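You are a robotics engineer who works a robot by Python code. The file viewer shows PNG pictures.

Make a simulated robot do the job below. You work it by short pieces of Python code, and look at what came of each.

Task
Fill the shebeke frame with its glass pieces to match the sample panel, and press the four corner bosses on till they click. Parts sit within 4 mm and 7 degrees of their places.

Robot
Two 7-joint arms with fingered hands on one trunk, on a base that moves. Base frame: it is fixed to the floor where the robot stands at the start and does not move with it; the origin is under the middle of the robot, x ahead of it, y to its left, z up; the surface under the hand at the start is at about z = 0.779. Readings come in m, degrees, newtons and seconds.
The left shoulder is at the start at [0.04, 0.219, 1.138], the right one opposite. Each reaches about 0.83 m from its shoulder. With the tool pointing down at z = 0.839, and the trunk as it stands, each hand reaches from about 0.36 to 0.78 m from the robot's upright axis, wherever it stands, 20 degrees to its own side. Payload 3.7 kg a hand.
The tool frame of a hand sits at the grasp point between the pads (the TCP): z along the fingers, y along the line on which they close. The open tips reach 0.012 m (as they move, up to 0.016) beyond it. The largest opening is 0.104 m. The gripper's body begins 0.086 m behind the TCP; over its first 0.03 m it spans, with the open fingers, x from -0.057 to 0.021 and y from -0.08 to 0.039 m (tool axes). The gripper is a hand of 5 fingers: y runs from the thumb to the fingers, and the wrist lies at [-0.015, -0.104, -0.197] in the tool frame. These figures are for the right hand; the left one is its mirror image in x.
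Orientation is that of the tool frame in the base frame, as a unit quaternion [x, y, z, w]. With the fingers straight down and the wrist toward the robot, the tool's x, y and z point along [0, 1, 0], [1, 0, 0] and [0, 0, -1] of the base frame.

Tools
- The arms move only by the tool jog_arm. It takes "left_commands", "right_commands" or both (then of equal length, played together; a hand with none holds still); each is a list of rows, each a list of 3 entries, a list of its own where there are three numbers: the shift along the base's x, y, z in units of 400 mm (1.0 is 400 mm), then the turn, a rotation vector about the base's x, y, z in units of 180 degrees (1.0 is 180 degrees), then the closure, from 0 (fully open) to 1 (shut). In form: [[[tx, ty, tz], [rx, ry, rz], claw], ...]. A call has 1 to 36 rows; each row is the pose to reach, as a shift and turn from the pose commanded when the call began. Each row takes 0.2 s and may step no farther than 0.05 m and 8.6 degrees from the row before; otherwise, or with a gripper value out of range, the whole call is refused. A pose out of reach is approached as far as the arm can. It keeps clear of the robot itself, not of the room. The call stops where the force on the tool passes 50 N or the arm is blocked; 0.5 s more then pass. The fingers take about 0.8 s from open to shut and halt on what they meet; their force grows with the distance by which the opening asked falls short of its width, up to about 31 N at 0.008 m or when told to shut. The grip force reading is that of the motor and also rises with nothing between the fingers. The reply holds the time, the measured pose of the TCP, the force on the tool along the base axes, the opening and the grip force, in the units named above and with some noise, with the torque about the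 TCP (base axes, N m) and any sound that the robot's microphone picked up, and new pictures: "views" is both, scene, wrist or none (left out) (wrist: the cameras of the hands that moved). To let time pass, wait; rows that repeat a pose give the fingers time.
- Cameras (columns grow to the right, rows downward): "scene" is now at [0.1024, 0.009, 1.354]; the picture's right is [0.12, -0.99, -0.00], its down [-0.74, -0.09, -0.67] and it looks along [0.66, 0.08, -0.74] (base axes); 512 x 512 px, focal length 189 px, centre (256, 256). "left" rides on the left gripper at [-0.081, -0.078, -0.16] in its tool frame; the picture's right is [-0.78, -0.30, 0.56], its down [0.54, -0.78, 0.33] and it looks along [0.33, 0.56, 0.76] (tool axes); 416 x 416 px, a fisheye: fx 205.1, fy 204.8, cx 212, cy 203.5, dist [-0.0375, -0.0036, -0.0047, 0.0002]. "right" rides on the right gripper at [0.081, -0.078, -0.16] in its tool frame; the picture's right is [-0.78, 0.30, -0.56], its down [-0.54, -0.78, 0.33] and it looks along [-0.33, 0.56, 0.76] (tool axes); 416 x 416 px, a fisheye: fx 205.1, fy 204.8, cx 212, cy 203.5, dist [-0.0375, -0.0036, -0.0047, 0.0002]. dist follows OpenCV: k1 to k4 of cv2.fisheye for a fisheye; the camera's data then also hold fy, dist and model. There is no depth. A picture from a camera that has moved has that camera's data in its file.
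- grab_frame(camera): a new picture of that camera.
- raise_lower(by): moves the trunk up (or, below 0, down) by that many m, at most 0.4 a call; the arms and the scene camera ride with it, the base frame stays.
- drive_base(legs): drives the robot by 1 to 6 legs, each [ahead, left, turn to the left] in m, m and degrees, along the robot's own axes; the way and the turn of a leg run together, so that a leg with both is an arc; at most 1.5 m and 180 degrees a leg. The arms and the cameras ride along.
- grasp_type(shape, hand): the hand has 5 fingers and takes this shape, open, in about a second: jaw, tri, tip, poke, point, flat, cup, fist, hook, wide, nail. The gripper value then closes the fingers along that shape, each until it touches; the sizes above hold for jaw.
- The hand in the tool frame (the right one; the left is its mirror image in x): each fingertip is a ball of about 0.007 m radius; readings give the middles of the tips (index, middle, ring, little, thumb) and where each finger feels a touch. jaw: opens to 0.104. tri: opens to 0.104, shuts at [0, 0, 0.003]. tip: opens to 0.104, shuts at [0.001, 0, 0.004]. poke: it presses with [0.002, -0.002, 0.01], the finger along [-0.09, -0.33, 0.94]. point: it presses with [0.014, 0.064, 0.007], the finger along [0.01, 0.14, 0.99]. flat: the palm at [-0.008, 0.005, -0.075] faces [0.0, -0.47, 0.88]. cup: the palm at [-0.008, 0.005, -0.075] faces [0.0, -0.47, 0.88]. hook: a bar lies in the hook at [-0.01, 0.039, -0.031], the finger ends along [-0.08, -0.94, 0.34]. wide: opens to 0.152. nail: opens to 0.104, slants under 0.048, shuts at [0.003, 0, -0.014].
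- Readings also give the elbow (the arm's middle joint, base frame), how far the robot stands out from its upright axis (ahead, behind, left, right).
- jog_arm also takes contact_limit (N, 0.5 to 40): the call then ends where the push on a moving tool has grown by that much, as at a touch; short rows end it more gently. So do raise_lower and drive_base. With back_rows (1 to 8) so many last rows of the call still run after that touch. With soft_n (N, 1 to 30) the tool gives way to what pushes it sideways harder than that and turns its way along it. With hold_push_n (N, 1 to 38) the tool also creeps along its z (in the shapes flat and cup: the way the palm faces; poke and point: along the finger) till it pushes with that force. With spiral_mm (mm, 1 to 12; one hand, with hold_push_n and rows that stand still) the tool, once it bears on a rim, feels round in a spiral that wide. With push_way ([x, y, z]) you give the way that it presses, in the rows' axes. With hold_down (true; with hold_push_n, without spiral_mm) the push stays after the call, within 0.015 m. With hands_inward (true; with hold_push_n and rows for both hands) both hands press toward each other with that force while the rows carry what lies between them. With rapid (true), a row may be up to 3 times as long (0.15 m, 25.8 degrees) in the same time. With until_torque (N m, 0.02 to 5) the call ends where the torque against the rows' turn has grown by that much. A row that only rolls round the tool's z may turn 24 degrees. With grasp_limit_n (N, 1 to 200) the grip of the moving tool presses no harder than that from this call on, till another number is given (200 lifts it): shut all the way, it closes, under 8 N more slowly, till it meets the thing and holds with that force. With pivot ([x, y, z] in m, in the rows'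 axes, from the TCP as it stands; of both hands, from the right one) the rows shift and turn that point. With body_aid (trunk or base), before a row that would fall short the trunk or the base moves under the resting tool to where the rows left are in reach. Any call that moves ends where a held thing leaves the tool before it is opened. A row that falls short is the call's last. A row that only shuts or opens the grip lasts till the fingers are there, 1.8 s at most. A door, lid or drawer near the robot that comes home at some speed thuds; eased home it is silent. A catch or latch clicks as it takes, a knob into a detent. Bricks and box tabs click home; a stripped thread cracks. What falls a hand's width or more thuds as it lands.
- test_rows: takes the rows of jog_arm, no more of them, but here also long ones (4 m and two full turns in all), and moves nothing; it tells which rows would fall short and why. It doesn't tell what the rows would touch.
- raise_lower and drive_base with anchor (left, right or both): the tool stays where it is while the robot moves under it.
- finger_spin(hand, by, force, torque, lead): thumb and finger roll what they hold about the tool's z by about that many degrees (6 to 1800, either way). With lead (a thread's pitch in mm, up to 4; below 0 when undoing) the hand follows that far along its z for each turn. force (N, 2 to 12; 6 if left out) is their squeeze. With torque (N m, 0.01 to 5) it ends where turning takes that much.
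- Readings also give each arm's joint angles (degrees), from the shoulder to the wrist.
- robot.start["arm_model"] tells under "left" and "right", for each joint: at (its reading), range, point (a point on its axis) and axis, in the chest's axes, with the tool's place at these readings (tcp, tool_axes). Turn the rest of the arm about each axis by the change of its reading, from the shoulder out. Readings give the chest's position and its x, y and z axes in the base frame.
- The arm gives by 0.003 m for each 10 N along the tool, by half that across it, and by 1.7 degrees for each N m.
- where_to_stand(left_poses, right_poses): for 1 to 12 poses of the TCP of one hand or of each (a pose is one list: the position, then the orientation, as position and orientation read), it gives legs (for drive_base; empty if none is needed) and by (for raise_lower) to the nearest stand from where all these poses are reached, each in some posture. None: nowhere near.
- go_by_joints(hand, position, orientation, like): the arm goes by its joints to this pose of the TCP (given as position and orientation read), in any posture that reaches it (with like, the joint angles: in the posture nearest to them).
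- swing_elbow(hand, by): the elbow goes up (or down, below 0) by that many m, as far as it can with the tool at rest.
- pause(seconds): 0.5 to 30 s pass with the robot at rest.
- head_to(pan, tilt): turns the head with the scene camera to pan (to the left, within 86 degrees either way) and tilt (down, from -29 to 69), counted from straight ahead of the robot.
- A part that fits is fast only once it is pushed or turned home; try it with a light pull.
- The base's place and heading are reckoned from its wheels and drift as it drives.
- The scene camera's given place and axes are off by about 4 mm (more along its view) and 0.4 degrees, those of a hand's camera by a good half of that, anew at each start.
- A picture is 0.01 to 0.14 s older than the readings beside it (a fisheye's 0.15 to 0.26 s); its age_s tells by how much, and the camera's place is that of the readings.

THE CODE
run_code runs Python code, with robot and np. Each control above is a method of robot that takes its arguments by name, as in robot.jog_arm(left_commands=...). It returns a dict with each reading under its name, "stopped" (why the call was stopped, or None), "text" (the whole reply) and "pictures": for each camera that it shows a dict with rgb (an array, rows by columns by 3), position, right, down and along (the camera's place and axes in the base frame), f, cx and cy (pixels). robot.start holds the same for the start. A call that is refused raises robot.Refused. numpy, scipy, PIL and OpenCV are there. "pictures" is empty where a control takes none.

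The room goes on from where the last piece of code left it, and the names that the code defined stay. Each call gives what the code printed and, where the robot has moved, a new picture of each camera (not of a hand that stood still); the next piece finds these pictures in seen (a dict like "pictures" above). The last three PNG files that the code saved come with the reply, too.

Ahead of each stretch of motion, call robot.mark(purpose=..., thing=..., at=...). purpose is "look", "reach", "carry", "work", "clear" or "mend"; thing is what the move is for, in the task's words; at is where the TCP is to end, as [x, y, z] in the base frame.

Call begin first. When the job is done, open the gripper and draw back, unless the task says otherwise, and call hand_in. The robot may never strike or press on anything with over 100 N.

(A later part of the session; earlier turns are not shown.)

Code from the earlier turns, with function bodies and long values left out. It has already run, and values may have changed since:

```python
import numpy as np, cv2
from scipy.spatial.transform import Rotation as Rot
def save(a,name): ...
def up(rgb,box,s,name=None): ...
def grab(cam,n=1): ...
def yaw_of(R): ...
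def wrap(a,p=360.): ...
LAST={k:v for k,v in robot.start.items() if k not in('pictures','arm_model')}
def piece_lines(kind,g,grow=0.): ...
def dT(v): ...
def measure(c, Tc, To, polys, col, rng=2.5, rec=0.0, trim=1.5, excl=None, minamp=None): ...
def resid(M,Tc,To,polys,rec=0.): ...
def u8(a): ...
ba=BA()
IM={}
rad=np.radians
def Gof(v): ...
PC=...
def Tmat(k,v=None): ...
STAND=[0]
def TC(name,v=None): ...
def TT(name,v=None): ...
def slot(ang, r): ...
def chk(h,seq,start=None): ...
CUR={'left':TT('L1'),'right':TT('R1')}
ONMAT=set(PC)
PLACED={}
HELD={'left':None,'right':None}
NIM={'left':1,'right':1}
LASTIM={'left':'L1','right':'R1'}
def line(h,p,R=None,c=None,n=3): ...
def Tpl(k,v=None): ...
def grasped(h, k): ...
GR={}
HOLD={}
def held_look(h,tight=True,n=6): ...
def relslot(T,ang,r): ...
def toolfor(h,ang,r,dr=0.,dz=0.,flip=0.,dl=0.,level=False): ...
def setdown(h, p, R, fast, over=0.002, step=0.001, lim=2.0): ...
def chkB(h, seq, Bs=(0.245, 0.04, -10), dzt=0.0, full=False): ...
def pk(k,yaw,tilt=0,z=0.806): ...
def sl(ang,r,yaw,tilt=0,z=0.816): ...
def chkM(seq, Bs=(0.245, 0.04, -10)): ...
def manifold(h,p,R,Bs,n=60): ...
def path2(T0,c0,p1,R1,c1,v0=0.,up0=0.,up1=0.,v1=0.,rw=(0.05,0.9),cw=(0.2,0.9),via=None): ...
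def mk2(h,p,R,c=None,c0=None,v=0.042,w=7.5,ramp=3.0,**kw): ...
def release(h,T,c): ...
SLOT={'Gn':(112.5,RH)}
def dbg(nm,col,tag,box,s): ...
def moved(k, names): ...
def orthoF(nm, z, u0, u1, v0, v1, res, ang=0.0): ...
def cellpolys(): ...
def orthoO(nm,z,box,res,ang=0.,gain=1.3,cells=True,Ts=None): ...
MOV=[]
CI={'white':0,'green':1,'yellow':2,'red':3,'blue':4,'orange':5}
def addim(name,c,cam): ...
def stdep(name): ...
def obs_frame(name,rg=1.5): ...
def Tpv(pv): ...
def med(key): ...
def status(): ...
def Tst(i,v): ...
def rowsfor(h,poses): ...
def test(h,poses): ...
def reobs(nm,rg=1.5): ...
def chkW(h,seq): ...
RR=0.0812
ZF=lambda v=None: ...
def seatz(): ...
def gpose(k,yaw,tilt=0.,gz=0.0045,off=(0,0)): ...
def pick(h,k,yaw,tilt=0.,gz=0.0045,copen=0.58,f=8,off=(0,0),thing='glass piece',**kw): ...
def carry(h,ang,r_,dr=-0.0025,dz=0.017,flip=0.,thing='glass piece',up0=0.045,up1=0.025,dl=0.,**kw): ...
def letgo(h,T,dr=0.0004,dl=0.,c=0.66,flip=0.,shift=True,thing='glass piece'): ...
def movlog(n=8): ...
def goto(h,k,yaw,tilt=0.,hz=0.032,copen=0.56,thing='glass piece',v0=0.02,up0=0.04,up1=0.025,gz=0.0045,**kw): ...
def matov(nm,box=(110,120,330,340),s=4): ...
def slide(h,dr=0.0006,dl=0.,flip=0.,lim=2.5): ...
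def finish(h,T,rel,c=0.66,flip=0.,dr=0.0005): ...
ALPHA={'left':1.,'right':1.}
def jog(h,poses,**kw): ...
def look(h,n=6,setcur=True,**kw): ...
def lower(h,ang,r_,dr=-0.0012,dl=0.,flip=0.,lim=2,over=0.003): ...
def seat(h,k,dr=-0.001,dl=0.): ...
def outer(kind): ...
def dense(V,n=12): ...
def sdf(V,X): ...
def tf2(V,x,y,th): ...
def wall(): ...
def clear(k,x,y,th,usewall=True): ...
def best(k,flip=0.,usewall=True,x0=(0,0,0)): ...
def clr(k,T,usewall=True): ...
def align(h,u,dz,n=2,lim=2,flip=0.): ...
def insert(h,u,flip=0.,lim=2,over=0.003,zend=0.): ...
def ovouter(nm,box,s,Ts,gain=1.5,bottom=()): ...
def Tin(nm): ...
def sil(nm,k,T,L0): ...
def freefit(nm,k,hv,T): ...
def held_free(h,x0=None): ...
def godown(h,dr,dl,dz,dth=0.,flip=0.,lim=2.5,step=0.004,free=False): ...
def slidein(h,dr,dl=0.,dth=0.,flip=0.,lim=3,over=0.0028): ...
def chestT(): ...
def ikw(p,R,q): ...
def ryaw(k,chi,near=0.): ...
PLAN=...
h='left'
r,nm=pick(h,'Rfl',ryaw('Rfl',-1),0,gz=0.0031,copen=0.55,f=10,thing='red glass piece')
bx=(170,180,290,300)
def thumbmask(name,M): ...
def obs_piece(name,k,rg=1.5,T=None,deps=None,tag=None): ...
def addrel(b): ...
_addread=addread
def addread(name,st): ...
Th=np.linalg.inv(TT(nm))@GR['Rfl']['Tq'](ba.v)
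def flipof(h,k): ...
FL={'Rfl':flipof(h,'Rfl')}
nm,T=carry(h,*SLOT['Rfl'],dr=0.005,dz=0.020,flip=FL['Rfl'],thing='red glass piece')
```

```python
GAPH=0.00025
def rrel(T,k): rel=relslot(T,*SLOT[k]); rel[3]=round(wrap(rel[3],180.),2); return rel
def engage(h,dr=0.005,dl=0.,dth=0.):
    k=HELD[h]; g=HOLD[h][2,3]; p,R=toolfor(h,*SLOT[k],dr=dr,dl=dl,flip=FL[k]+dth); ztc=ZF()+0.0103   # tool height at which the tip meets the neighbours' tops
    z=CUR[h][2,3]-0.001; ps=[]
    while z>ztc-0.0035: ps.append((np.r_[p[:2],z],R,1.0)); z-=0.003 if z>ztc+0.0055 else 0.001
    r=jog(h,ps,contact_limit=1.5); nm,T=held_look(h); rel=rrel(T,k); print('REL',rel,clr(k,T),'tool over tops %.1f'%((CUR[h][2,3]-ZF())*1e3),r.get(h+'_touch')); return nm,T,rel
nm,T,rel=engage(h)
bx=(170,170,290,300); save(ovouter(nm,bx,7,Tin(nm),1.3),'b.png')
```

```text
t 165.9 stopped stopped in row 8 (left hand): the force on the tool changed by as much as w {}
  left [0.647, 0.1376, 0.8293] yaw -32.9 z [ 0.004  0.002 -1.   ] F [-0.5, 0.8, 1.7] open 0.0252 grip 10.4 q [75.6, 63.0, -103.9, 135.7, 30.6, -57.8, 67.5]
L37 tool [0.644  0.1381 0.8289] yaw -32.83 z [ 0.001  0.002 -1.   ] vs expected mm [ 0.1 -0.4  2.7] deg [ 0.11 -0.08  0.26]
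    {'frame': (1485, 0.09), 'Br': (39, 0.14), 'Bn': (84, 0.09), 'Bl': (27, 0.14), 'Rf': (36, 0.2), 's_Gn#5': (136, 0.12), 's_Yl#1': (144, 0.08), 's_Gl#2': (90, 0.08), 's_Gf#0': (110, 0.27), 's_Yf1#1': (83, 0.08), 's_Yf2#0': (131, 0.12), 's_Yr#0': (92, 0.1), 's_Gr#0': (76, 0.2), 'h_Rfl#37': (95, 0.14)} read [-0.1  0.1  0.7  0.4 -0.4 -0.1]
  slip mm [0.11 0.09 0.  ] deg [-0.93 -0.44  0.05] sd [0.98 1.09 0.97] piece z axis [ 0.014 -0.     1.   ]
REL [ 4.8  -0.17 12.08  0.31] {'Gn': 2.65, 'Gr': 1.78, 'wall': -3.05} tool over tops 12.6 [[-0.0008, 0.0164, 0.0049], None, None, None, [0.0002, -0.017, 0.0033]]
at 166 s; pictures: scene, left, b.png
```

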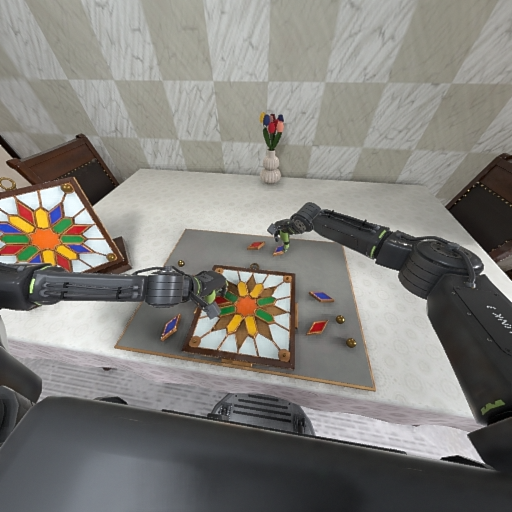

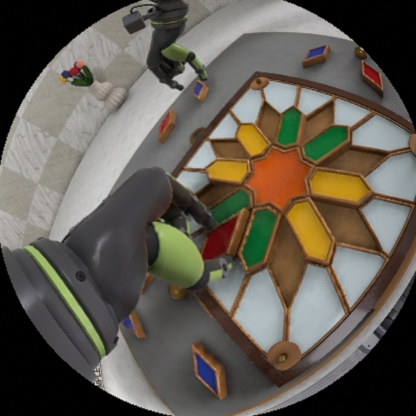

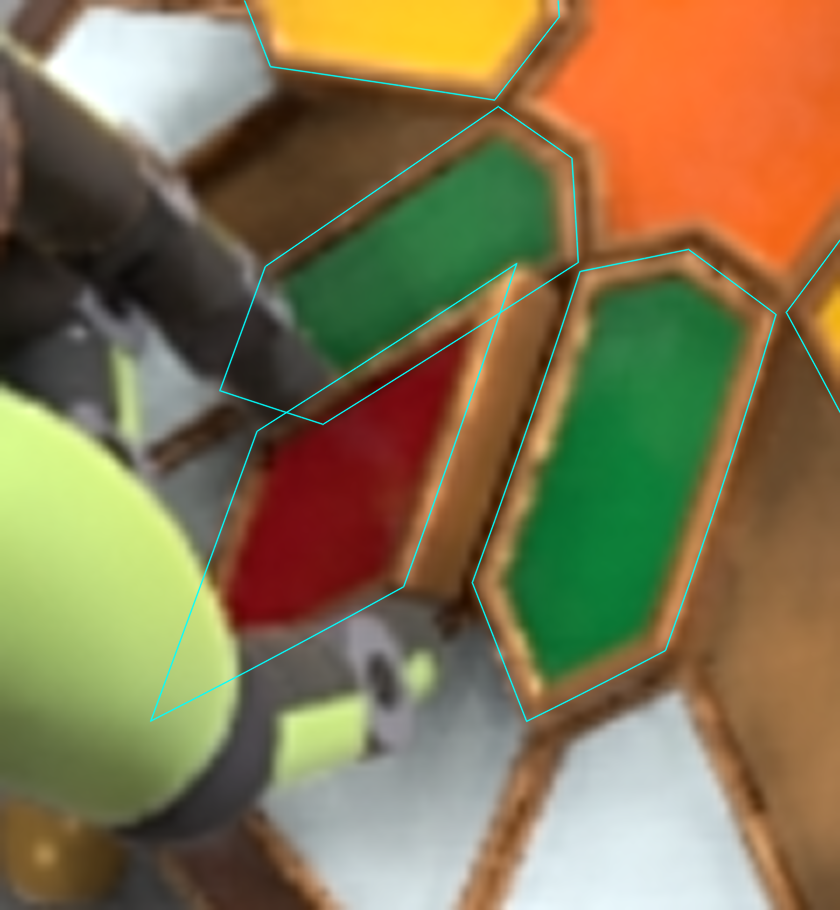

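```python
def wedge(h,dr=-0.0012,dl=0.,dth=0.,up_=0.0005,lim=2.5):
    k=HELD[h]; p,R=toolfor(h,*SLOT[k],dr=dr,dl=dl,flip=FL[k]+dth); c=CUR[h][:3,3].copy(); p[2]=c[2]+up_; n=max(2,int(np.ceil(np.linalg.norm((p-c)[:2])/0.0014)))
    ps=[(np.r_[c[:2]+(p-c)[:2]*t,p[2]],R,1.0) for t in np.arange(1,n+1)/n]
    r=jog(h,ps,contact_limit=lim); nm,T=held_look(h); rel=rrel(T,k); print('REL',rel,clr(k,T),'tool over tops %.1f'%((CUR[h][2,3]-ZF())*1e3),r.get(h+'_touch')); return nm,T,rel
nm,T,rel=wedge(h); status()
save(ovouter(nm,bx,7,Tin(nm),1.3),'b.png')
```

```text
t 167.2 stopped None {}
  left [0.6456, 0.1321, 0.8294] yaw -33.4 z [ 0.002  0.001 -1.   ] F [1.0, 0.3, 0.0] open 0.0252 grip 9.7 q [75.4, 62.0, -103.6, 135.7, 30.6, -58.3, 67.7]
L38 tool [0.6427 0.1323 0.829 ] yaw -33.40 z [-0.     0.001 -1.   ] vs expected mm [-0.   0.  -0.4] deg [-0.01  0.06 -0.25]
    {'frame': (1476, 0.09), 'Br': (39, 0.12), 'Bn': (81, 0.1), 'Bl': (28, 0.13), 'Rr': (47, 0.18), 's_Gn#5': (134, 0.28), 's_Yl#1': (144, 0.1), 's_Gl#2': (92, 0.1), 's_Gf#0': (111, 0.26), 's_Yf1#1': (84, 0.09), 's_Yf2#0': (133, 0.11), 's_Yr#0': (92, 0.08), 's_Gr#0': (47, 0.15), 'h_Rfl#38': (95, 0.13)} read [-0.3  0.3  0.7  0.3 -0.3  0.1]
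  slip mm [0.25 0.03 0.08] deg [ 0.63 -0.14  0.13] sd [0.97 1.12 0.96] piece z axis [-0.012  0.001  1.   ]
REL [-1.36  0.2  12.39 -0.18] {'Gn': -0.13, 'Gr': -0.2, 'wall': 0.99} tool over tops 12.8 [[-0.0001, 0.0152, 0.0035], None, None, None, [-0.0004, -0.0178, 0.0028]]
placed {'Gn': [1.4, 0.22, -0.01], 'Yl': [1.52, 0.12, 0.03], 'Gl': [1.36, -0.16, -0.05], 'Gf': [1.37, -0.2, 0.65], 'Yf1': [1.33, -0.06, 0.15], 'Yf2': [1.2, -0.04, -0.25], 'Yr': [0.66, -0.35, -0.51], 'Gr': [0.15, 0.21, 0.33]} dzp [0.0083]
at 167 s; pictures: scene, left, b.png
```

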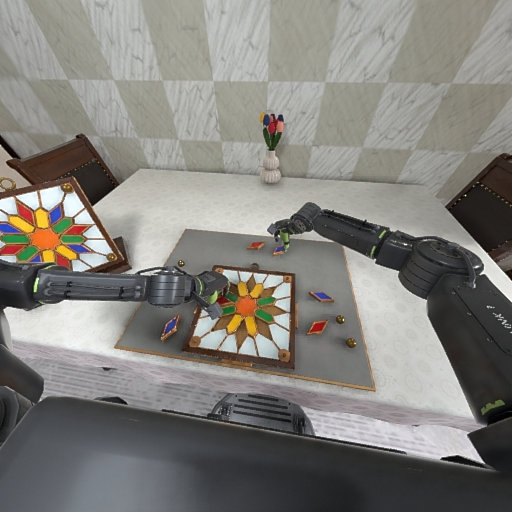

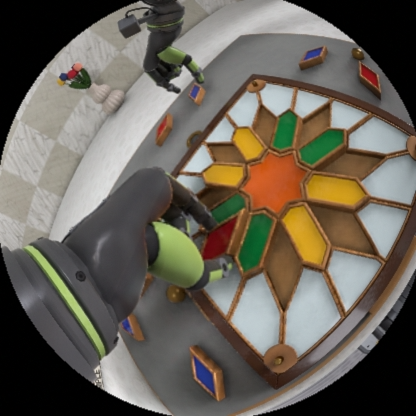

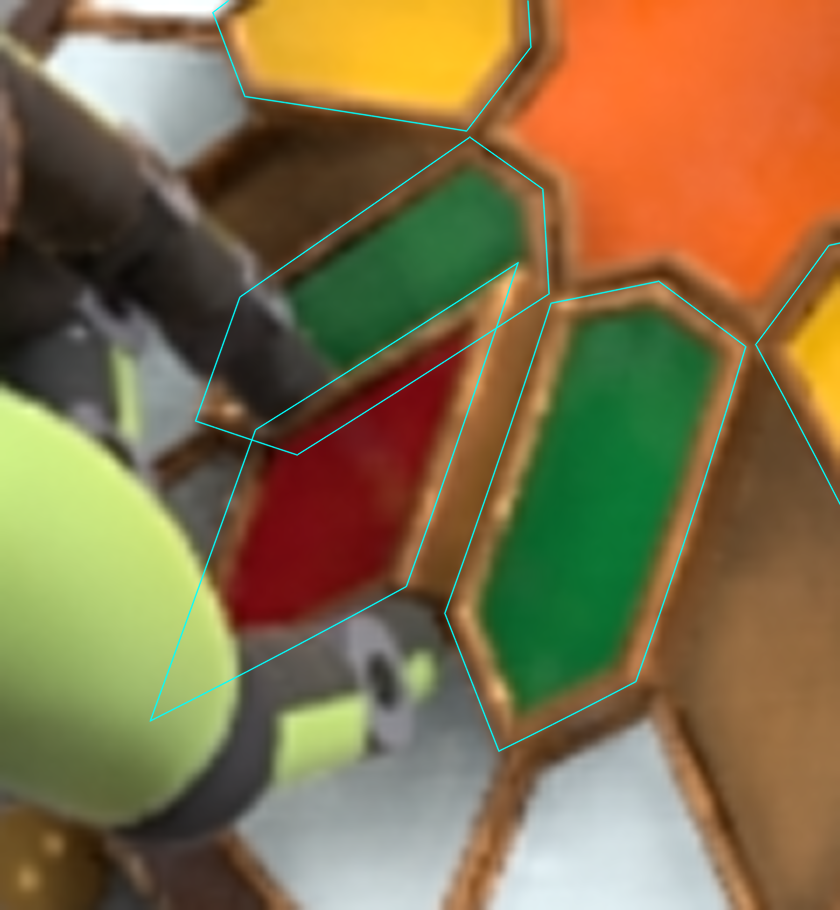

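```python
def drop(h,T,c=0.64,move=None):
    k=HELD[h]; p,R=CUR[h][:3,3].copy(),CUR[h][:3,:3].copy(); ps=[]
    if move is not None: p=p+move; ps=[(p,R,1.0)]
    release(h,T,c); r=jog(h,ps+[(p,R,c)]); print({a:b for a,b in r.items() if 'sound' in a or 'touch' in a})
    return check(h,k)
def check(h,k,T0=None):
    # free fit of piece k in a new picture, then as a seated piece
    pv=PLACED[k]; fv='f_%s#%d'%(k,NIM[h]+1); T0=Tpl(k) if T0 is None else T0; out={}
    def ex(nm):
        ba.var(fv,np.zeros(6),[.002,.002,.01,rad(8),rad(8),rad(3)]); T=lambda v:T0@dT(v[fv]); res=[]
        for z in (0,0.004,0.008,0.012):
            ba.v[fv][:]=[0,0,z,0,0,0]
            for rg in (4,2.5,1.5):
                obs_piece(nm,k,rg,T=T,deps=[fv],tag=fv)
                if (nm,fv) in ba.blocks: ba.solve([fv],it=3)
            if (nm,fv) in ba.blocks: res.append((np.sum(np.abs(ba.blocks[(nm,fv)]['f'](ba.v))<0.3),ba.v[fv].copy()))
        if res:
            ba.v[fv][:]=max(res,key=lambda x:x[0])[1]; obs_piece(nm,k,1.5,T=T,deps=[fv],tag=fv); ba.solve([fv],it=2,cov=True); out['T']=T(ba.v)
            print('  free fit',k,rrel(out['T'],k),'z axis',out['T'][:3,2].round(3),'sd z %.1f'%(ba.sd[fv][2]*1e3),'n',len(ba.blocks[(nm,fv)]['M']),round(med((nm,fv)),2)); ba.blocks.pop((nm,fv))
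    nm=look(h,extra=ex)
    if (nm,PLACED[k]) in ba.blocks: print('  seated fit',rrel(Tpl(k),k),len(ba.blocks[(nm,PLACED[k])]['M']),round(med((nm,PLACED[k])),2))
    return nm,out.get('T')
def status(): print('placed',{k:rrel(Tpl(k),k)[[0,1,3]].tolist() for k in PLACED},'dzp',ba.v['dzp'].round(4))
nm,Tf=drop(h,T); status()
save(np.hstack([u8(up(IM[nm]['rgb'],bx,6)*1.3),ovouter(nm,bx,6,Tin(nm),1.3)]),'b.png')
```

```text
t 168.5 stopped None {}
  left [0.6456, 0.1318, 0.8298] yaw -33.4 z [ 0.002  0.001 -1.   ] F [0.7, -0.9, 0.1] open 0.0358 grip 0.0 q [75.4, 61.9, -103.6, 135.7, 30.7, -58.4, 67.7]
{}
  free fit Rfl [-0.18  0.41  1.67 -0.87] z axis [0.033 0.02  0.999] sd z 2.4 n 84 0.08
L39 tool [0.6426 0.132  0.8294] yaw -33.36 z [-0.     0.001 -1.   ] vs expected mm [-0.1 -0.3  0.3] deg [ 0.01  0.03 -0.04]
    {'frame': (1476, 0.09), 'Br': (40, 0.11), 'Bn': (81, 0.11), 'Bl': (27, 0.11), 'Rr': (50, 0.18), 's_Gn#5': (134, 0.36), 's_Yl#1': (144, 0.1), 's_Gl#2': (92, 0.08), 's_Gf#0': (111, 0.21), 's_Yf1#1': (84, 0.06), 's_Yf2#0': (133, 0.11), 's_Yr#0': (92, 0.1), 's_Gr#0': (97, 0.15), 's_Rfl#0': (83, 0.08)} read [-0.3  0.3  0.7  0.4 -0.3 -0.1]
  seated fit [ 0.13 -0.59  0.   -0.01] 83 0.08
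placed {'Gn': [1.37, 0.23, -0.03], 'Yl': [1.51, 0.13, 0.02], 'Gl': [1.38, -0.15, -0.03], 'Gf': [1.37, -0.15, 0.51], 'Yf1': [1.32, -0.05, 0.11], 'Yf2': [1.22, -0.04, -0.2], 'Yr': [0.65, -0.36, -0.53], 'Gr': [0.11, 0.11, 0.34], 'Rfl': [0.13, -0.59, -0.01]} dzp [0.0083]
at 169 s; pictures: scene, left, b.png
```

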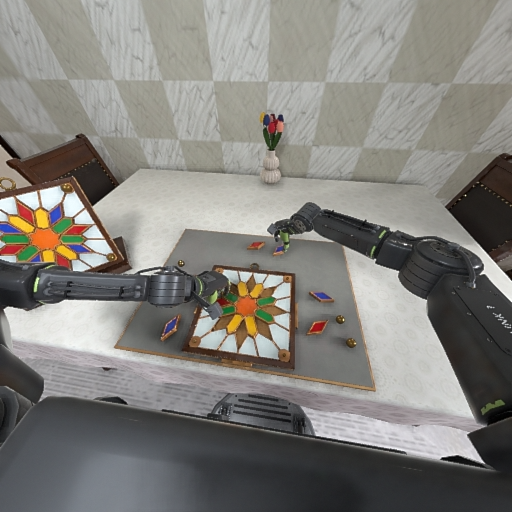

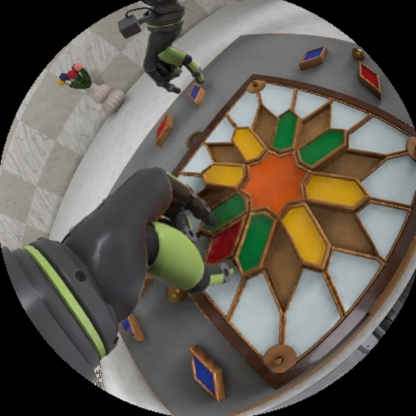

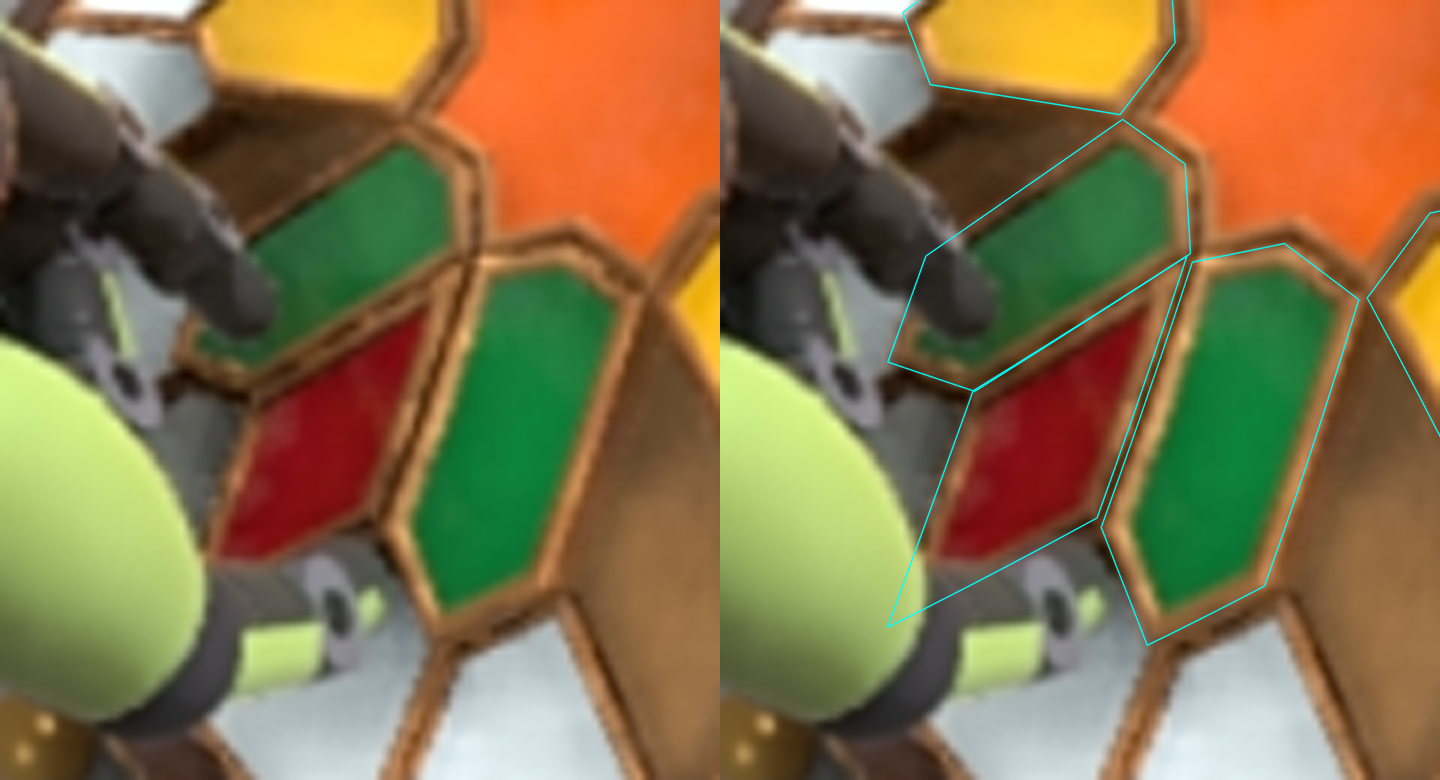

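```python
def _look0(h,n=6,setcur=False,skip=(),extra=None,rgs=(3.5,2,1.5),quiet=False):
    NIM[h]+=1; nm=h[0].upper()+str(NIM[h]); c=grab(h,n); c['st']=STAND[0]; addim(nm,c,h); addread(nm,LAST); LASTIM[h]=nm; c['t']=LAST['time']
    def near(T,dm):
        Tc=TC(nm); d=T[:3,3]-Tc[:3,3]; return np.linalg.norm(d)<dm and d@Tc[:3,2]/np.linalg.norm(d)>0.5
    for rg in rgs:
        obs_frame(nm,rg)
        for k in ONMAT:
            if k not in skip and near(Tmat(k),0.42): obs_piece(nm,k,rg)
        ba.solve(['c_'+nm]+(stdep(nm) if sum(1 for x in IM.values() if x.get('st',0)==STAND[0])<4 else []),it=3,keys=lambda k:IM[k[0]].get('st',0)==STAND[0])
    for k in list(PLACED):
        if k in skip or not near(Tpl(k),0.30): continue
        old=PLACED[k]; seen_=any(key[1]==old for key in ba.blocks)
        ba.var('tmp',ba.v[old],[.004,.004,8])
        for rg in (3,1.5):
            obs_piece(nm,k,rg,T=Tpv('tmp'),deps=['tmp','frame','dzp'],tag='tmp')
            if (nm,'tmp') in ba.blocks: ba.solve(['tmp'],it=3,cov=True,keys=lambda key:key==(nm,'tmp'))
        if (nm,'tmp') not in ba.blocks: continue
        e1=med((nm,'tmp')); new=ba.v['tmp'].copy(); ba.v['tmp'][:]=ba.v[old]; e0=med((nm,'tmp')); M=ba.blocks.pop((nm,'tmp'))['M']; d=new-ba.v[old]; sd=ba.sd['tmp']
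        if len(M)<45 or max(sd[:2])>0.0005 or e1>0.2: continue
        pv=old
        if seen_ and e0>0.2 and e0>1.7*e1:
            if len(M)<65: continue
            pv='s_%s#%d'%(k,sum(1 for x in ba.v if x.startswith('s_'+k+'#'))); ba.var(pv,new,[.004,.004,8]); PLACED[k]=pv; print('   %s shifted by'%k,(d*[1e3,1e3,1]).round(2),'n',len(M))
        elif not seen_: ba.v[pv][:]=new
        obs_piece(nm,k,1.5,T=Tpv(pv),deps=[pv,'frame','dzp'],tag=pv)
    if extra: extra(nm)
    recent=set(list(IM)[-8:]); free=sorted({d for key,b in ba.blocks.items() if key[0] in recent for d in b['deps'] if not d.startswith(('he_','g','rec','dzp','ztop','frame'))})
    ba.solve(free,it=2,cov=True)
    T=TT(nm); D=T[:3,3]-CUR[h][:3,3]
    print(nm,'tool',T[:3,3].round(4),'yaw %.2f'%yaw_of(T[:3,:3]),'vs expected mm',(D*1e3).round(1),'deg',np.degrees(Rot.from_matrix(T[:3,:3]@CUR[h][:3,:3].T).as_rotvec()).round(2))
    if not quiet: print('   ',{k[1]:(len(b['M']),round(med(k),2)) for k,b in ba.blocks.items() if k[0]==nm and 'M' in b},'read',ba.blocks[(nm,'read')]['f'](ba.v)[:3].round(1))
    return nm
BX={'left':(170,170,290,300),'right':(134,170,254,300)}
def rpick(h,k,name):
    ALPHA[h]=0.6; look(h)
    r,nm=pick(h,k,ryaw(k,PLAN[k][1]),0,gz=0.0031,copen=0.55,f=10,thing=name); FL[k]=flipof(h,k)
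    tc=r.get(h+'_touch'); ok=0.022<r[h+'_opening']<0.034 and r[h+'_gripper_force']>6 and tc and tc[0] and tc[4] and (nm,GR[k]['qv']) in ba.blocks and -0.002<HOLD[h][2,3]<0.002
    return ok,np.hstack([ovouter(nm,BX[h],5,Tin(nm),1.3)])
nm=goto('left','Bl',ryaw('Bl',1),0,hz=0.022,copen=0.54,gz=0.0031,thing='blue glass piece')
h='right'; ok,a=rpick(h,'Bf','blue glass piece'); print(ok)
if ok:
    nm,T=carry(h,*SLOT['Bf'],dr=0.005,dz=0.020,flip=FL['Bf'],thing='blue glass piece')
    if nm:
        nm,T,rel=engage(h); a=np.hstack([a,ovouter(nm,BX[h],5,Tin(nm),1.3)])
save(a,'a.png')
```

```text
t 171.0 stopped None {}
  left [0.7326, 0.3317, 0.8281] yaw -66.5 z [-0.003 -0.005 -1.   ] F [0.6, 0.1, 0.0] open 0.0454 grip 0.1 q [78.9, 80.5, -99.9, 96.6, 118.8, -44.4, -58.4]
L40 tool [0.73   0.33   0.8277] yaw -66.47 vs expected mm [ 1.7  0.3 -1.2] deg [-0.13  0.2  -0.21]
    {'frame': (941, 0.13), 'Bn': (113, 0.06), 'Rl': (81, 0.13), 's_Rfl#0': (59, 0.1), 'Bl': (111, 0.11)} read [-0.5  2.4  0.7]
   Bl [0.7278 0.3305 1.1453] piece in tool mm [-0.5 -1.2 22.1]
R34 tool [ 0.8738 -0.0835  0.8294] yaw 19.12 vs expected mm [-0.1  0.   0.1] deg [-0.05  0.   -0.06]
    {'frame': (386, 0.09), 'Bf': (107, 0.09), 'Rf': (102, 0.09)} read [-0.9  0.3  1.9]
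t 173.5 stopped None {}
  right [0.8762, -0.0837, 0.809] yaw 19.1 z [ 0.    -0.003 -1.   ] F [-0.3, -0.2, 0.2] open 0.0262 grip 10.0 q [75.7, 13.4, -92.3, 60.2, 64.0, -43.9, 27.4]
  touch [[-0.0005, 0.0138, 0.0038], None, None, None, [0.0005, -0.0181, 0.0028]]
R35 tool [ 0.873  -0.0831  0.8079] yaw 19.13 vs expected mm [-0.6  0.2  1.1] deg [-0.08  0.12 -0.07]
    {'frame': (319, 0.09), 'Rf': (111, 0.06), 'q_Bf#0': (88, 0.07)} read [ 0.  -0.3  1.2]
  moved by pinch [-1.86 -0.58 -0.15] in tool mm [-0.4 -2.4  1.5] sd [0.19 0.2  0.3 ]
True
t 176.2 stopped None {}
  right [0.6808, -0.0169, 0.8394] yaw 12.2 z [ 0.  0. -1.] F [-0.2, 0.3, -0.6] open 0.0256 grip 10.3 q [76.5, 22.6, -97.2, 113.1, 37.2, -73.1, 77.8]
   Gn shifted by [-0.12 -0.51 -0.55] n 124
   Gr shifted by [ 0.13 -0.3  -0.75] n 117
R36 tool [ 0.6782 -0.0166  0.8393] yaw 12.16 vs expected mm [0.  0.6 1.6] deg [ 0.12 -0.06  0.28]
    {'frame': (1373, 0.13), 'Br': (55, 0.07), 'Rr': (77, 0.13), 'Rl': (56, 0.18), 'Rf': (51, 0.2), 's_Gn#6': (124, 0.05), 's_Yl#1': (98, 0.07), 's_Gl#2': (125, 0.06), 's_Gf#0': (137, 0.13), 's_Yf1#1': (116, 0.11), 's_Yf2#0': (137, 0.11), 's_Yr#0': (113, 0.09), 's_Gr#1': (117, 0.05), 's_Rfl#0': (113, 0.08), 'h_Bf#36': (92, 0.07)} read [-0.4  0.3  0.3]
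  slip mm [-0.12  0.02 -0.  ] deg [-0.51 -0.55  0.09] sd [1.2  1.05 0.49] piece z axis [0.    0.011 1.   ]
REL (out,left,up,deg) [ 4.41  0.38 21.55  0.37]
t 178.3 stopped stopped in row 8 (right hand): the force on the tool changed by as much as  {}
  right [0.681, -0.0173, 0.8291] yaw 11.6 z [-0.003 -0.    -1.   ] F [-0.6, 0.7, 1.0] open 0.0255 grip 9.4 q [75.3, 22.5, -97.6, 112.2, 35.9, -72.6, 78.1]
   Gf shifted by [ 0.15 -0.19 -0.4 ] n 146
R37 tool [ 0.679  -0.018   0.8283] yaw 11.66 vs expected mm [ 0.8 -0.6  2.2] deg [ 0.01  0.12 -0.13]
    {'frame': (1318, 0.12), 'Br': (58, 0.08), 'Rr': (77, 0.2), 'Rl': (55, 0.18), 'Rf': (44, 0.13), 's_Gn#6': (131, 0.06), 's_Yl#1': (96, 0.09), 's_Gl#2': (118, 0.05), 's_Gf#1': (146, 0.06), 's_Yf1#1': (121, 0.09), 's_Yf2#0': (144, 0.1), 's_Yr#0': (118, 0.07), 's_Gr#1': (124, 0.04), 's_Rfl#0': (114, 0.07), 'h_Bf#37': (90, 0.06)} read [-1.5  0.7  1. ]
  slip mm [-0.17  0.1  -0.  ] deg [-0.34 -0.42 -0.17] sd [1.19 1.05 0.49] piece z axis [0.002 0.008 1.   ]
REL [ 5.92  0.4  10.62 -0.4 ] {'Gl': 3.27, 'Yf1': 2.07, 'wall': -4.17} tool over tops 12.1 [[-0.0003, 0.0142, 0.0045], None, None, None, [0.0, -0.0179, 0.0036]]
at 178 s; pictures: scene, right, left, a.png
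```

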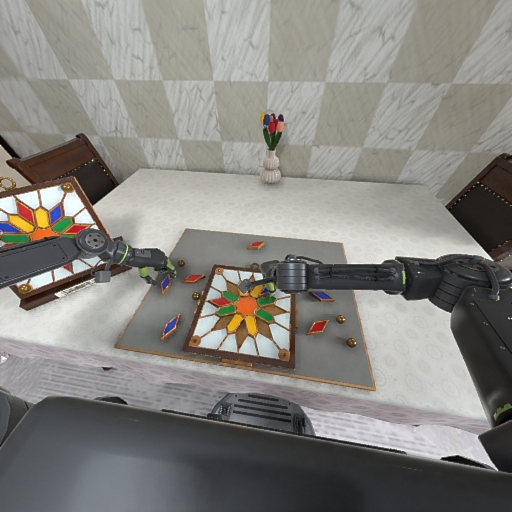

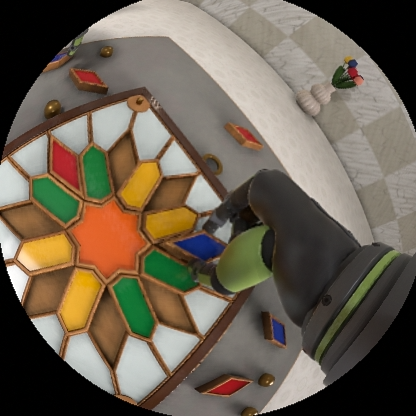

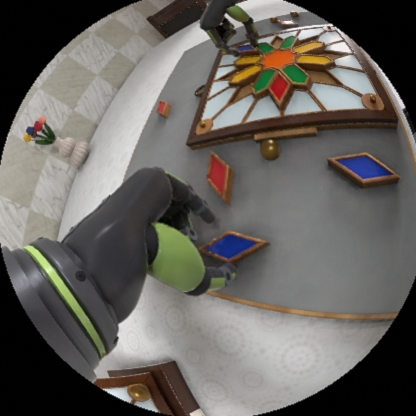

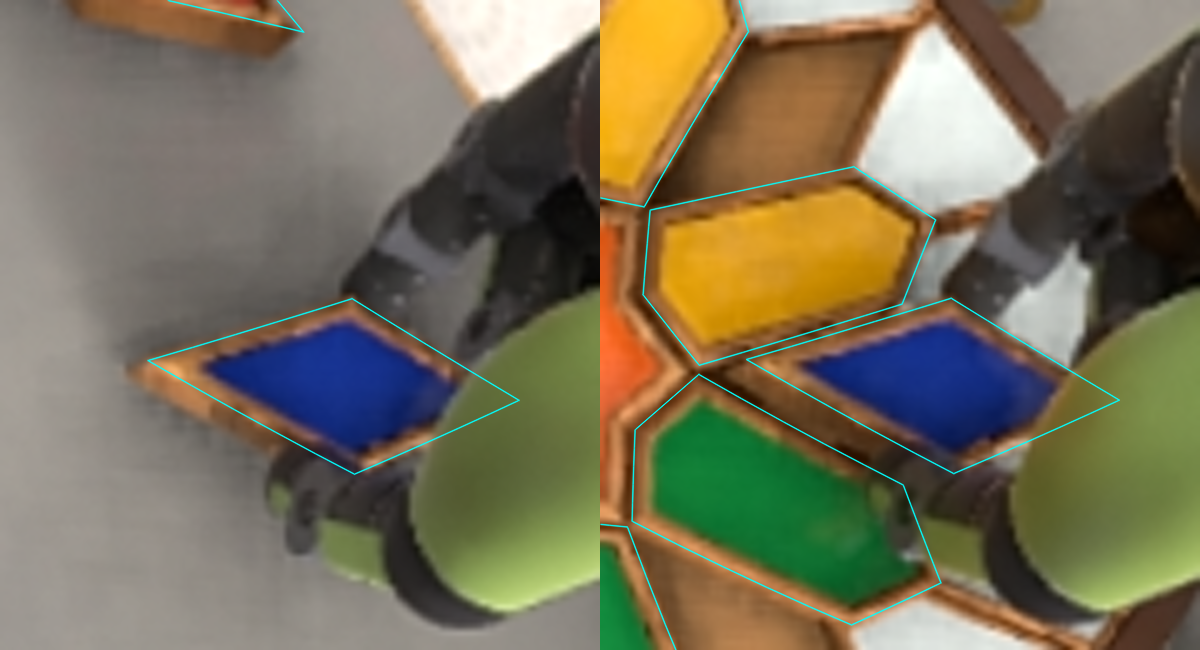

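```python
import inspect
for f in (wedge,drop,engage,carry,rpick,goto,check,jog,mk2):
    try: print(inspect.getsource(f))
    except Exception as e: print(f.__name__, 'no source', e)
print(PLAN, SLOT, FL, HELD, PLACED, ONMAT)
```

```text
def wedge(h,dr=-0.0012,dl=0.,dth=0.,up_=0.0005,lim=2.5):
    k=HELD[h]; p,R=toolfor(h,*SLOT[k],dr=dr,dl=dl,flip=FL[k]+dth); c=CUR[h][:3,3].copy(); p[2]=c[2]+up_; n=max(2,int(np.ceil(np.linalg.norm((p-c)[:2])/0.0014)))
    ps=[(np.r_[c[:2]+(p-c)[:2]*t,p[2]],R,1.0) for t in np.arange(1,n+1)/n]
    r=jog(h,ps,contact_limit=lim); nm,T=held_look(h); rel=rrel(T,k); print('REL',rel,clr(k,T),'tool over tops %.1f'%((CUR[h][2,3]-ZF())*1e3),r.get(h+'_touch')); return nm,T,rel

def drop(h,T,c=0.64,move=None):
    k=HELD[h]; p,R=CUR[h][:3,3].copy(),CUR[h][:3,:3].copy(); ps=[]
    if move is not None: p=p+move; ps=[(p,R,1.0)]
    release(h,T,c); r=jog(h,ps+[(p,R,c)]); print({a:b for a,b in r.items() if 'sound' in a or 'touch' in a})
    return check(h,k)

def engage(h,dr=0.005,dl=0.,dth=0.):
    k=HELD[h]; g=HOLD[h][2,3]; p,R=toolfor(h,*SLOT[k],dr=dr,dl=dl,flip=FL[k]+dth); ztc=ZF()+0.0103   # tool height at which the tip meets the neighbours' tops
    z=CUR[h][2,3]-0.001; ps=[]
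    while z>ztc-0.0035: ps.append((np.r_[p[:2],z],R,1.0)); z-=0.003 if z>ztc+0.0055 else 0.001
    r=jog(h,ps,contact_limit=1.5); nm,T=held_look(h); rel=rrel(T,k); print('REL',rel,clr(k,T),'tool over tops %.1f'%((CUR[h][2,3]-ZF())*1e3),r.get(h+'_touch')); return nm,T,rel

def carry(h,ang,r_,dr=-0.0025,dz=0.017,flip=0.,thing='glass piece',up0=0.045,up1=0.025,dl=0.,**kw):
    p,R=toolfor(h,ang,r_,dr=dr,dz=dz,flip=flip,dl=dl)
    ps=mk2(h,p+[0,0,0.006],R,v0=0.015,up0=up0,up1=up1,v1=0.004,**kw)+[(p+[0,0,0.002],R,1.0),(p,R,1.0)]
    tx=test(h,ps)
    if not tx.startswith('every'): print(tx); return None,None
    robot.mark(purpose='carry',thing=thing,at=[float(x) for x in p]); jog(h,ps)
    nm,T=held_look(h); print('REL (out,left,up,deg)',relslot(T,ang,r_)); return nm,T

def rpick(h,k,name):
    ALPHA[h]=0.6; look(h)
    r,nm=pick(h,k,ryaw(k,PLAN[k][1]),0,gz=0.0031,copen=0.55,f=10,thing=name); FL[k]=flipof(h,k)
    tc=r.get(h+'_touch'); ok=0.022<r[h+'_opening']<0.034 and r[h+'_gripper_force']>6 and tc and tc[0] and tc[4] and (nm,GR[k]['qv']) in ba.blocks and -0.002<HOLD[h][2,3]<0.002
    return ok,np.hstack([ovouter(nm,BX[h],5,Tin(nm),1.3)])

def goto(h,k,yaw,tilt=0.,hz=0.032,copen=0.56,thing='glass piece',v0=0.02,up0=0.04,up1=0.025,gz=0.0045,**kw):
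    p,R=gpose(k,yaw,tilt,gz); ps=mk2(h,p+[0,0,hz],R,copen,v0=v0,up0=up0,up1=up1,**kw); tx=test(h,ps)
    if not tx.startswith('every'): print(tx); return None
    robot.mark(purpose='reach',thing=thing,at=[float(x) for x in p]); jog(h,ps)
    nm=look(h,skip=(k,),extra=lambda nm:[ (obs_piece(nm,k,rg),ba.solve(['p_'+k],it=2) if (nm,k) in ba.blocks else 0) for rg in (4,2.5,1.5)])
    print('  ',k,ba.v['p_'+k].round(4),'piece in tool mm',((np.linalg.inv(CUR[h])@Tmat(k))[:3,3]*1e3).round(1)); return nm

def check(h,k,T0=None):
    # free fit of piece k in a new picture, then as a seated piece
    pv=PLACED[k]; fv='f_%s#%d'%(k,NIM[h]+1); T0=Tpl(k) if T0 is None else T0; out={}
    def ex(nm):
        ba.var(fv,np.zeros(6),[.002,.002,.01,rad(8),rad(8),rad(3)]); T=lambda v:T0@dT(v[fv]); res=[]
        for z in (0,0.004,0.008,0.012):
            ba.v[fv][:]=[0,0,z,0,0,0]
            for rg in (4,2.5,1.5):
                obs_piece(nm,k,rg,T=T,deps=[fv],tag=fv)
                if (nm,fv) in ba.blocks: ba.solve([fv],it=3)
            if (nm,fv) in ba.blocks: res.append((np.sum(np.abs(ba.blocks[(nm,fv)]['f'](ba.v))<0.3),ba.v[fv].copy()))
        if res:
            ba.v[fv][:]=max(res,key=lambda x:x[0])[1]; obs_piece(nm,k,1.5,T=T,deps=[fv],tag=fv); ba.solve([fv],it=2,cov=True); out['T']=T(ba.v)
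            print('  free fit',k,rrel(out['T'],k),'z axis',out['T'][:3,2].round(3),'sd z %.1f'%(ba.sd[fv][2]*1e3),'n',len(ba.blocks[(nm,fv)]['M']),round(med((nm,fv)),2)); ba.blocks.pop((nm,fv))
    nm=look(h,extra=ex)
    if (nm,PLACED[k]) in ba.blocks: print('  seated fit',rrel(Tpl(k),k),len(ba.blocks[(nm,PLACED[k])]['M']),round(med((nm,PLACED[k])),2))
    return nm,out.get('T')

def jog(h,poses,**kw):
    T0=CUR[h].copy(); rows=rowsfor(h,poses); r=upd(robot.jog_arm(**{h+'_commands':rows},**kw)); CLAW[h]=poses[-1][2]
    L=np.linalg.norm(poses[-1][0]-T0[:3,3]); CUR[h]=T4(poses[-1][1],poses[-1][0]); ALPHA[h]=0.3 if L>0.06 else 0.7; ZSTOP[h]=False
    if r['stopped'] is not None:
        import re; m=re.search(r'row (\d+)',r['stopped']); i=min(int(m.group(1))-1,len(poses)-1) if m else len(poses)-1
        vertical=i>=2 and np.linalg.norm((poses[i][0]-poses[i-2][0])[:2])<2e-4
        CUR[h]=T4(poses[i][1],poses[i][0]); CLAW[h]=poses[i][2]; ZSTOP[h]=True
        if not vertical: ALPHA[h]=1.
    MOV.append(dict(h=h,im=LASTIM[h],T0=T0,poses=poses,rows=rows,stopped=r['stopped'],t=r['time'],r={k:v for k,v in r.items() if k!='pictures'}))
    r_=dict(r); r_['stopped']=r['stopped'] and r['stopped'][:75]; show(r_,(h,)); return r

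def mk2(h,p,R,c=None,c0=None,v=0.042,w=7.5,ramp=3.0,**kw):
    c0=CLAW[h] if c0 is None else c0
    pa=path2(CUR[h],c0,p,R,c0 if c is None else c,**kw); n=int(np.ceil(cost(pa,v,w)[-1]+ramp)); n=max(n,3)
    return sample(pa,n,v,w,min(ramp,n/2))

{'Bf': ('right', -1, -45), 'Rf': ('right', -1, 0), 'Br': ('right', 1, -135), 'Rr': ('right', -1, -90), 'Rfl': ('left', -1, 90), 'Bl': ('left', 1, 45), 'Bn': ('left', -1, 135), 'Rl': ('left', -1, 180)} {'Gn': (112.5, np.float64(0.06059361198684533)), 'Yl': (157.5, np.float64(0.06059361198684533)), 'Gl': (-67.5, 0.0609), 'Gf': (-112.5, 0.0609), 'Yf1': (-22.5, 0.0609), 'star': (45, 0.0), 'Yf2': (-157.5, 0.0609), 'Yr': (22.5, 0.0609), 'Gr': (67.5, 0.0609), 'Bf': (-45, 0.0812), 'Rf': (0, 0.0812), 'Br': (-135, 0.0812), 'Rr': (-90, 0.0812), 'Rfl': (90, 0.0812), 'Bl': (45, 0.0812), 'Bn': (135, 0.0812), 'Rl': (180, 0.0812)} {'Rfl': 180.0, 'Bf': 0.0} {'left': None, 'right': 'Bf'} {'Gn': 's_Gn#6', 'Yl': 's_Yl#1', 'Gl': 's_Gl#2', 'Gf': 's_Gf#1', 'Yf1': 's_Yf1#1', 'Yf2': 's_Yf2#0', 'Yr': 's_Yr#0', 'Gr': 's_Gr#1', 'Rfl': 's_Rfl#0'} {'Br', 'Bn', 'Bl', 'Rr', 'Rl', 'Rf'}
at 178 s; pictures: none, as the robot has not moved
```

```python
nm,T,rel=wedge('right')
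save('a.png',ovouter(nm,BX['right'],5,Tin(nm),1.3)) if True else None
```

```text
t 180.1 stopped stopped in row 5 (right hand): the force on the tool changed by as much as  {}
  right [0.6779, -0.0125, 0.8288] yaw 12.0 z [ 0.002 -0.004 -1.   ] F [0.3, 0.2, 1.0] open 0.0258 grip 10.3 q [75.1, 22.0, -97.7, 112.8, 35.5, -73.3, 78.5]
R38 tool [ 0.6753 -0.014   0.8284] yaw 12.05 vs expected mm [ 0.6 -1.7 -0.4] deg [-0.12 -0.1  -0.  ]
    {'frame': (1345, 0.12), 'Br': (55, 0.07), 'Rr': (77, 0.18), 'Rl': (55, 0.14), 'Rf': (48, 0.17), 's_Gn#6': (132, 0.05), 's_Yl#1': (107, 0.05), 's_Gl#2': (107, 0.14), 's_Gf#1': (144, 0.09), 's_Yf1#1': (120, 0.15), 's_Yf2#0': (145, 0.11), 's_Yr#0': (116, 0.07), 's_Gr#1': (124, 0.04), 's_Rfl#0': (116, 0.06), 'h_Bf#38': (90, 0.09)} read [-2.1 -0.1  0.6]
  slip mm [0.16 0.02 0.01] deg [-0.46 -0.49  0.49] sd [1.2  1.04 0.49] piece z axis [0.    0.012 1.   ]
REL [ 0.85 -0.51 10.71  0.67] {'Gl': 0.05, 'Yf1': 1.28, 'wall': -0.21} tool over tops 12.2 [[-0.0002, 0.0142, 0.0035], None, None, None, [0.0001, -0.0197, 0.0041]]
Traceback (most recent call last):
  File "code77", line 2, in <module>
    save('a.png',ovouter(nm,BX['right'],5,Tin(nm),1.3)) if True else None
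    ~~~~^^^^^^^^^^^^^^^^^^^^^^^^^^^^^^^^^^^^^^^^^^^^^^^
numpy._core._exceptions._UFuncNoLoopError: ufunc 'clip' did not contain a loop with signature matching types (dtype('<U5'), dtype('int64'), dtype('int64')) -> None
at 180 s; pictures: scene, right
```

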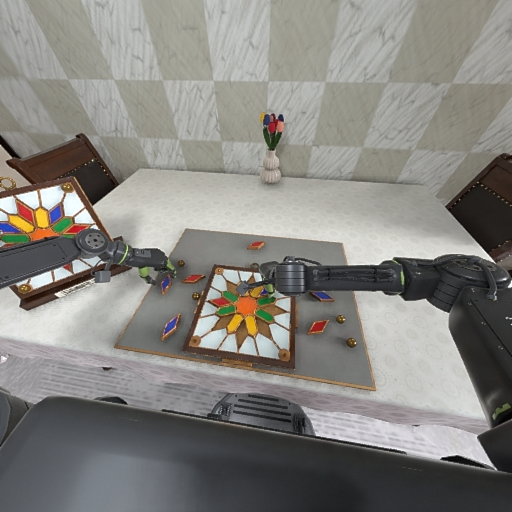

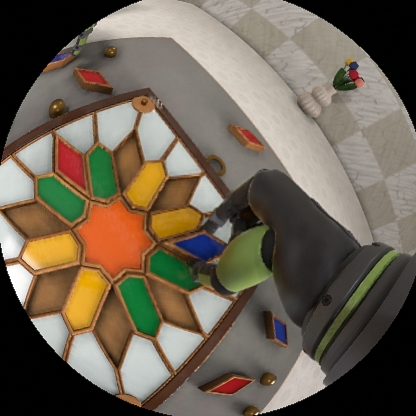

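```python
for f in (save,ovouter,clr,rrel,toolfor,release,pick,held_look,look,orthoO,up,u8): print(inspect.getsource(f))
save(ovouter(nm,BX['right'],5,Tin(nm),1.3),'a.png')
for m in MOV[-14:]:
    print(m['h'],m['t'],m['stopped'] and m['stopped'][:40],len(m['poses']),m['poses'][-1][0].round(4),m['poses'][-1][2])
```

```text
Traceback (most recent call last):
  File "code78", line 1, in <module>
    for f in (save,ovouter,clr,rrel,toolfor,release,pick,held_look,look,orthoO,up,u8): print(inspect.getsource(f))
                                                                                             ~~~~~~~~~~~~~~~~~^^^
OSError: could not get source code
at 180 s; pictures: none, as the robot has not moved
```

```python
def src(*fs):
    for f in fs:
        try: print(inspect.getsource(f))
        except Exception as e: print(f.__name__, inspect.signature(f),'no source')
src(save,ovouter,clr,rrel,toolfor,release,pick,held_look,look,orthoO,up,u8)
save(ovouter(nm,BX['right'],5,Tin(nm),1.3),'a.png') if 'nm' in globals() else None
for m in MOV[-14:]:
    print(m['h'],m['t'],m['stopped'] and m['stopped'][:40],len(m['poses']),m['poses'][-1][0].round(4),m['poses'][-1][2])
```

```text
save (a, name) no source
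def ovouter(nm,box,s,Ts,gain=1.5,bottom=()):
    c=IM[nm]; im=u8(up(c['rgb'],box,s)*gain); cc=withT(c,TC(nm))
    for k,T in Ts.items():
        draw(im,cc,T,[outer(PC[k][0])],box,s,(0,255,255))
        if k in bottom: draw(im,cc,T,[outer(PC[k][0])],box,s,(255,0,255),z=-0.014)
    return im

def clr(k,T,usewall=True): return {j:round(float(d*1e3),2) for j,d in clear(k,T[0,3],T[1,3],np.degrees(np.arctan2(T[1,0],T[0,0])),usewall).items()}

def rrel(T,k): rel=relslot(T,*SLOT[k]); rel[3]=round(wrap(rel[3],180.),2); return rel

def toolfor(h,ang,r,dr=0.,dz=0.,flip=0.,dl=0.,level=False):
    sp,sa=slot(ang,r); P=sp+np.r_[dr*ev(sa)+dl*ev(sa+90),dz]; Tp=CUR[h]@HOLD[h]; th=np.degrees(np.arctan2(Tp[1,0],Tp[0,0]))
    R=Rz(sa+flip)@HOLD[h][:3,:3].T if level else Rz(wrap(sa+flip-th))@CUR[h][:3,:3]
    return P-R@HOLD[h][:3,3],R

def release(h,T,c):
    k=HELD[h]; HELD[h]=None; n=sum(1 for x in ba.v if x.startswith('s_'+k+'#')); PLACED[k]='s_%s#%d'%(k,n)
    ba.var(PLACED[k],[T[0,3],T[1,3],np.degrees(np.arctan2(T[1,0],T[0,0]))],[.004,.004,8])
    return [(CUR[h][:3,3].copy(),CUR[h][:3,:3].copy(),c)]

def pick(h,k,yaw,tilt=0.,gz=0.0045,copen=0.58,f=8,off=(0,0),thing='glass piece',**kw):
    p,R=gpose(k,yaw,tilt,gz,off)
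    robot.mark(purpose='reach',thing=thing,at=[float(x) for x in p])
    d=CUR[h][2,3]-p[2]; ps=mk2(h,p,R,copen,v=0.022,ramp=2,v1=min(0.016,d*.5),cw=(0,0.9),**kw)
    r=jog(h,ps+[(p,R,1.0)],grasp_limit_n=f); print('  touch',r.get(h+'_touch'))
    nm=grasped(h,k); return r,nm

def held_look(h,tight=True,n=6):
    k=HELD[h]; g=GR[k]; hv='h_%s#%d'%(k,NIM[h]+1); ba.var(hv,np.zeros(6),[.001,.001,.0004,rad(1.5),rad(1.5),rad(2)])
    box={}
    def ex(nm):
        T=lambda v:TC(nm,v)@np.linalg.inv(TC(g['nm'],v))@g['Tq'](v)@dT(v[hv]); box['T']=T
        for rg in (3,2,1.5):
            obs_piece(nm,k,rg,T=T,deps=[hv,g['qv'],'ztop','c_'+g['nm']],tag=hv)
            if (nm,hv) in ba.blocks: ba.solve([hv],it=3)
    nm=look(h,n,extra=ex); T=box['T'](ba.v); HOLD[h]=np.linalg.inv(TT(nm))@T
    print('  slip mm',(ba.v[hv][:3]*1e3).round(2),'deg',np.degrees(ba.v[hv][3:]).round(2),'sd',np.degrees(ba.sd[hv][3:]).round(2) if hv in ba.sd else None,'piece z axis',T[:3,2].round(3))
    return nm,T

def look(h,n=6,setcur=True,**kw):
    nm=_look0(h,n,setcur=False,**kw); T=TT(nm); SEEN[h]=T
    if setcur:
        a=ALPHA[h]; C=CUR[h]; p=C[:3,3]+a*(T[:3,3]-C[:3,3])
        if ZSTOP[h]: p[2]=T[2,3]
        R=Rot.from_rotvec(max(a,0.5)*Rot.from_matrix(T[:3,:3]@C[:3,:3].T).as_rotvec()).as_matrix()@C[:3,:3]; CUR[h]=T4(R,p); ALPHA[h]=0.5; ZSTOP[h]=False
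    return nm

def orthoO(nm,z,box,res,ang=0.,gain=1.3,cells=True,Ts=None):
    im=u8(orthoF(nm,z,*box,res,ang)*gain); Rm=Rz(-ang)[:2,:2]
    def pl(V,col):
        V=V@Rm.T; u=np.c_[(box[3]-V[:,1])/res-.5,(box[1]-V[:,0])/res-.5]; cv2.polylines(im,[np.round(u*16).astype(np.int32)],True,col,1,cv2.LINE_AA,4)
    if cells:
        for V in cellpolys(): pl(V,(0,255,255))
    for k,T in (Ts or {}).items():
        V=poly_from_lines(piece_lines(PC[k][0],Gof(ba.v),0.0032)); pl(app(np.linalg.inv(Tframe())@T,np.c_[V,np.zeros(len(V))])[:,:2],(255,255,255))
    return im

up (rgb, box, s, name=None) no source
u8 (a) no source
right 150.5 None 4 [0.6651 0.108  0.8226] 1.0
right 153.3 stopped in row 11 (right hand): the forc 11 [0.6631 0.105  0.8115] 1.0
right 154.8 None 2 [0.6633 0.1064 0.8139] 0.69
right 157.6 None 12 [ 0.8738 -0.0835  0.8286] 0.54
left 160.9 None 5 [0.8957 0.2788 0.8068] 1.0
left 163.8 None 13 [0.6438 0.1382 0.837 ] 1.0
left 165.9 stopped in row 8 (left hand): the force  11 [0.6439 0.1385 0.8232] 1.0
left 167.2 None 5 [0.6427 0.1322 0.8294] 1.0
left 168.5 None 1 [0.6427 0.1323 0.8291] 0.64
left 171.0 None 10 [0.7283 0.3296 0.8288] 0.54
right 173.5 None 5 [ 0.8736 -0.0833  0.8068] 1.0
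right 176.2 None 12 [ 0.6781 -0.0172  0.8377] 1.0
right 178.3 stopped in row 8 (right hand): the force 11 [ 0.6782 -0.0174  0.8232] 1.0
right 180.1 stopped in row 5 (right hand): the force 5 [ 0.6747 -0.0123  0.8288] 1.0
at 180 s; pictures: a.png
```

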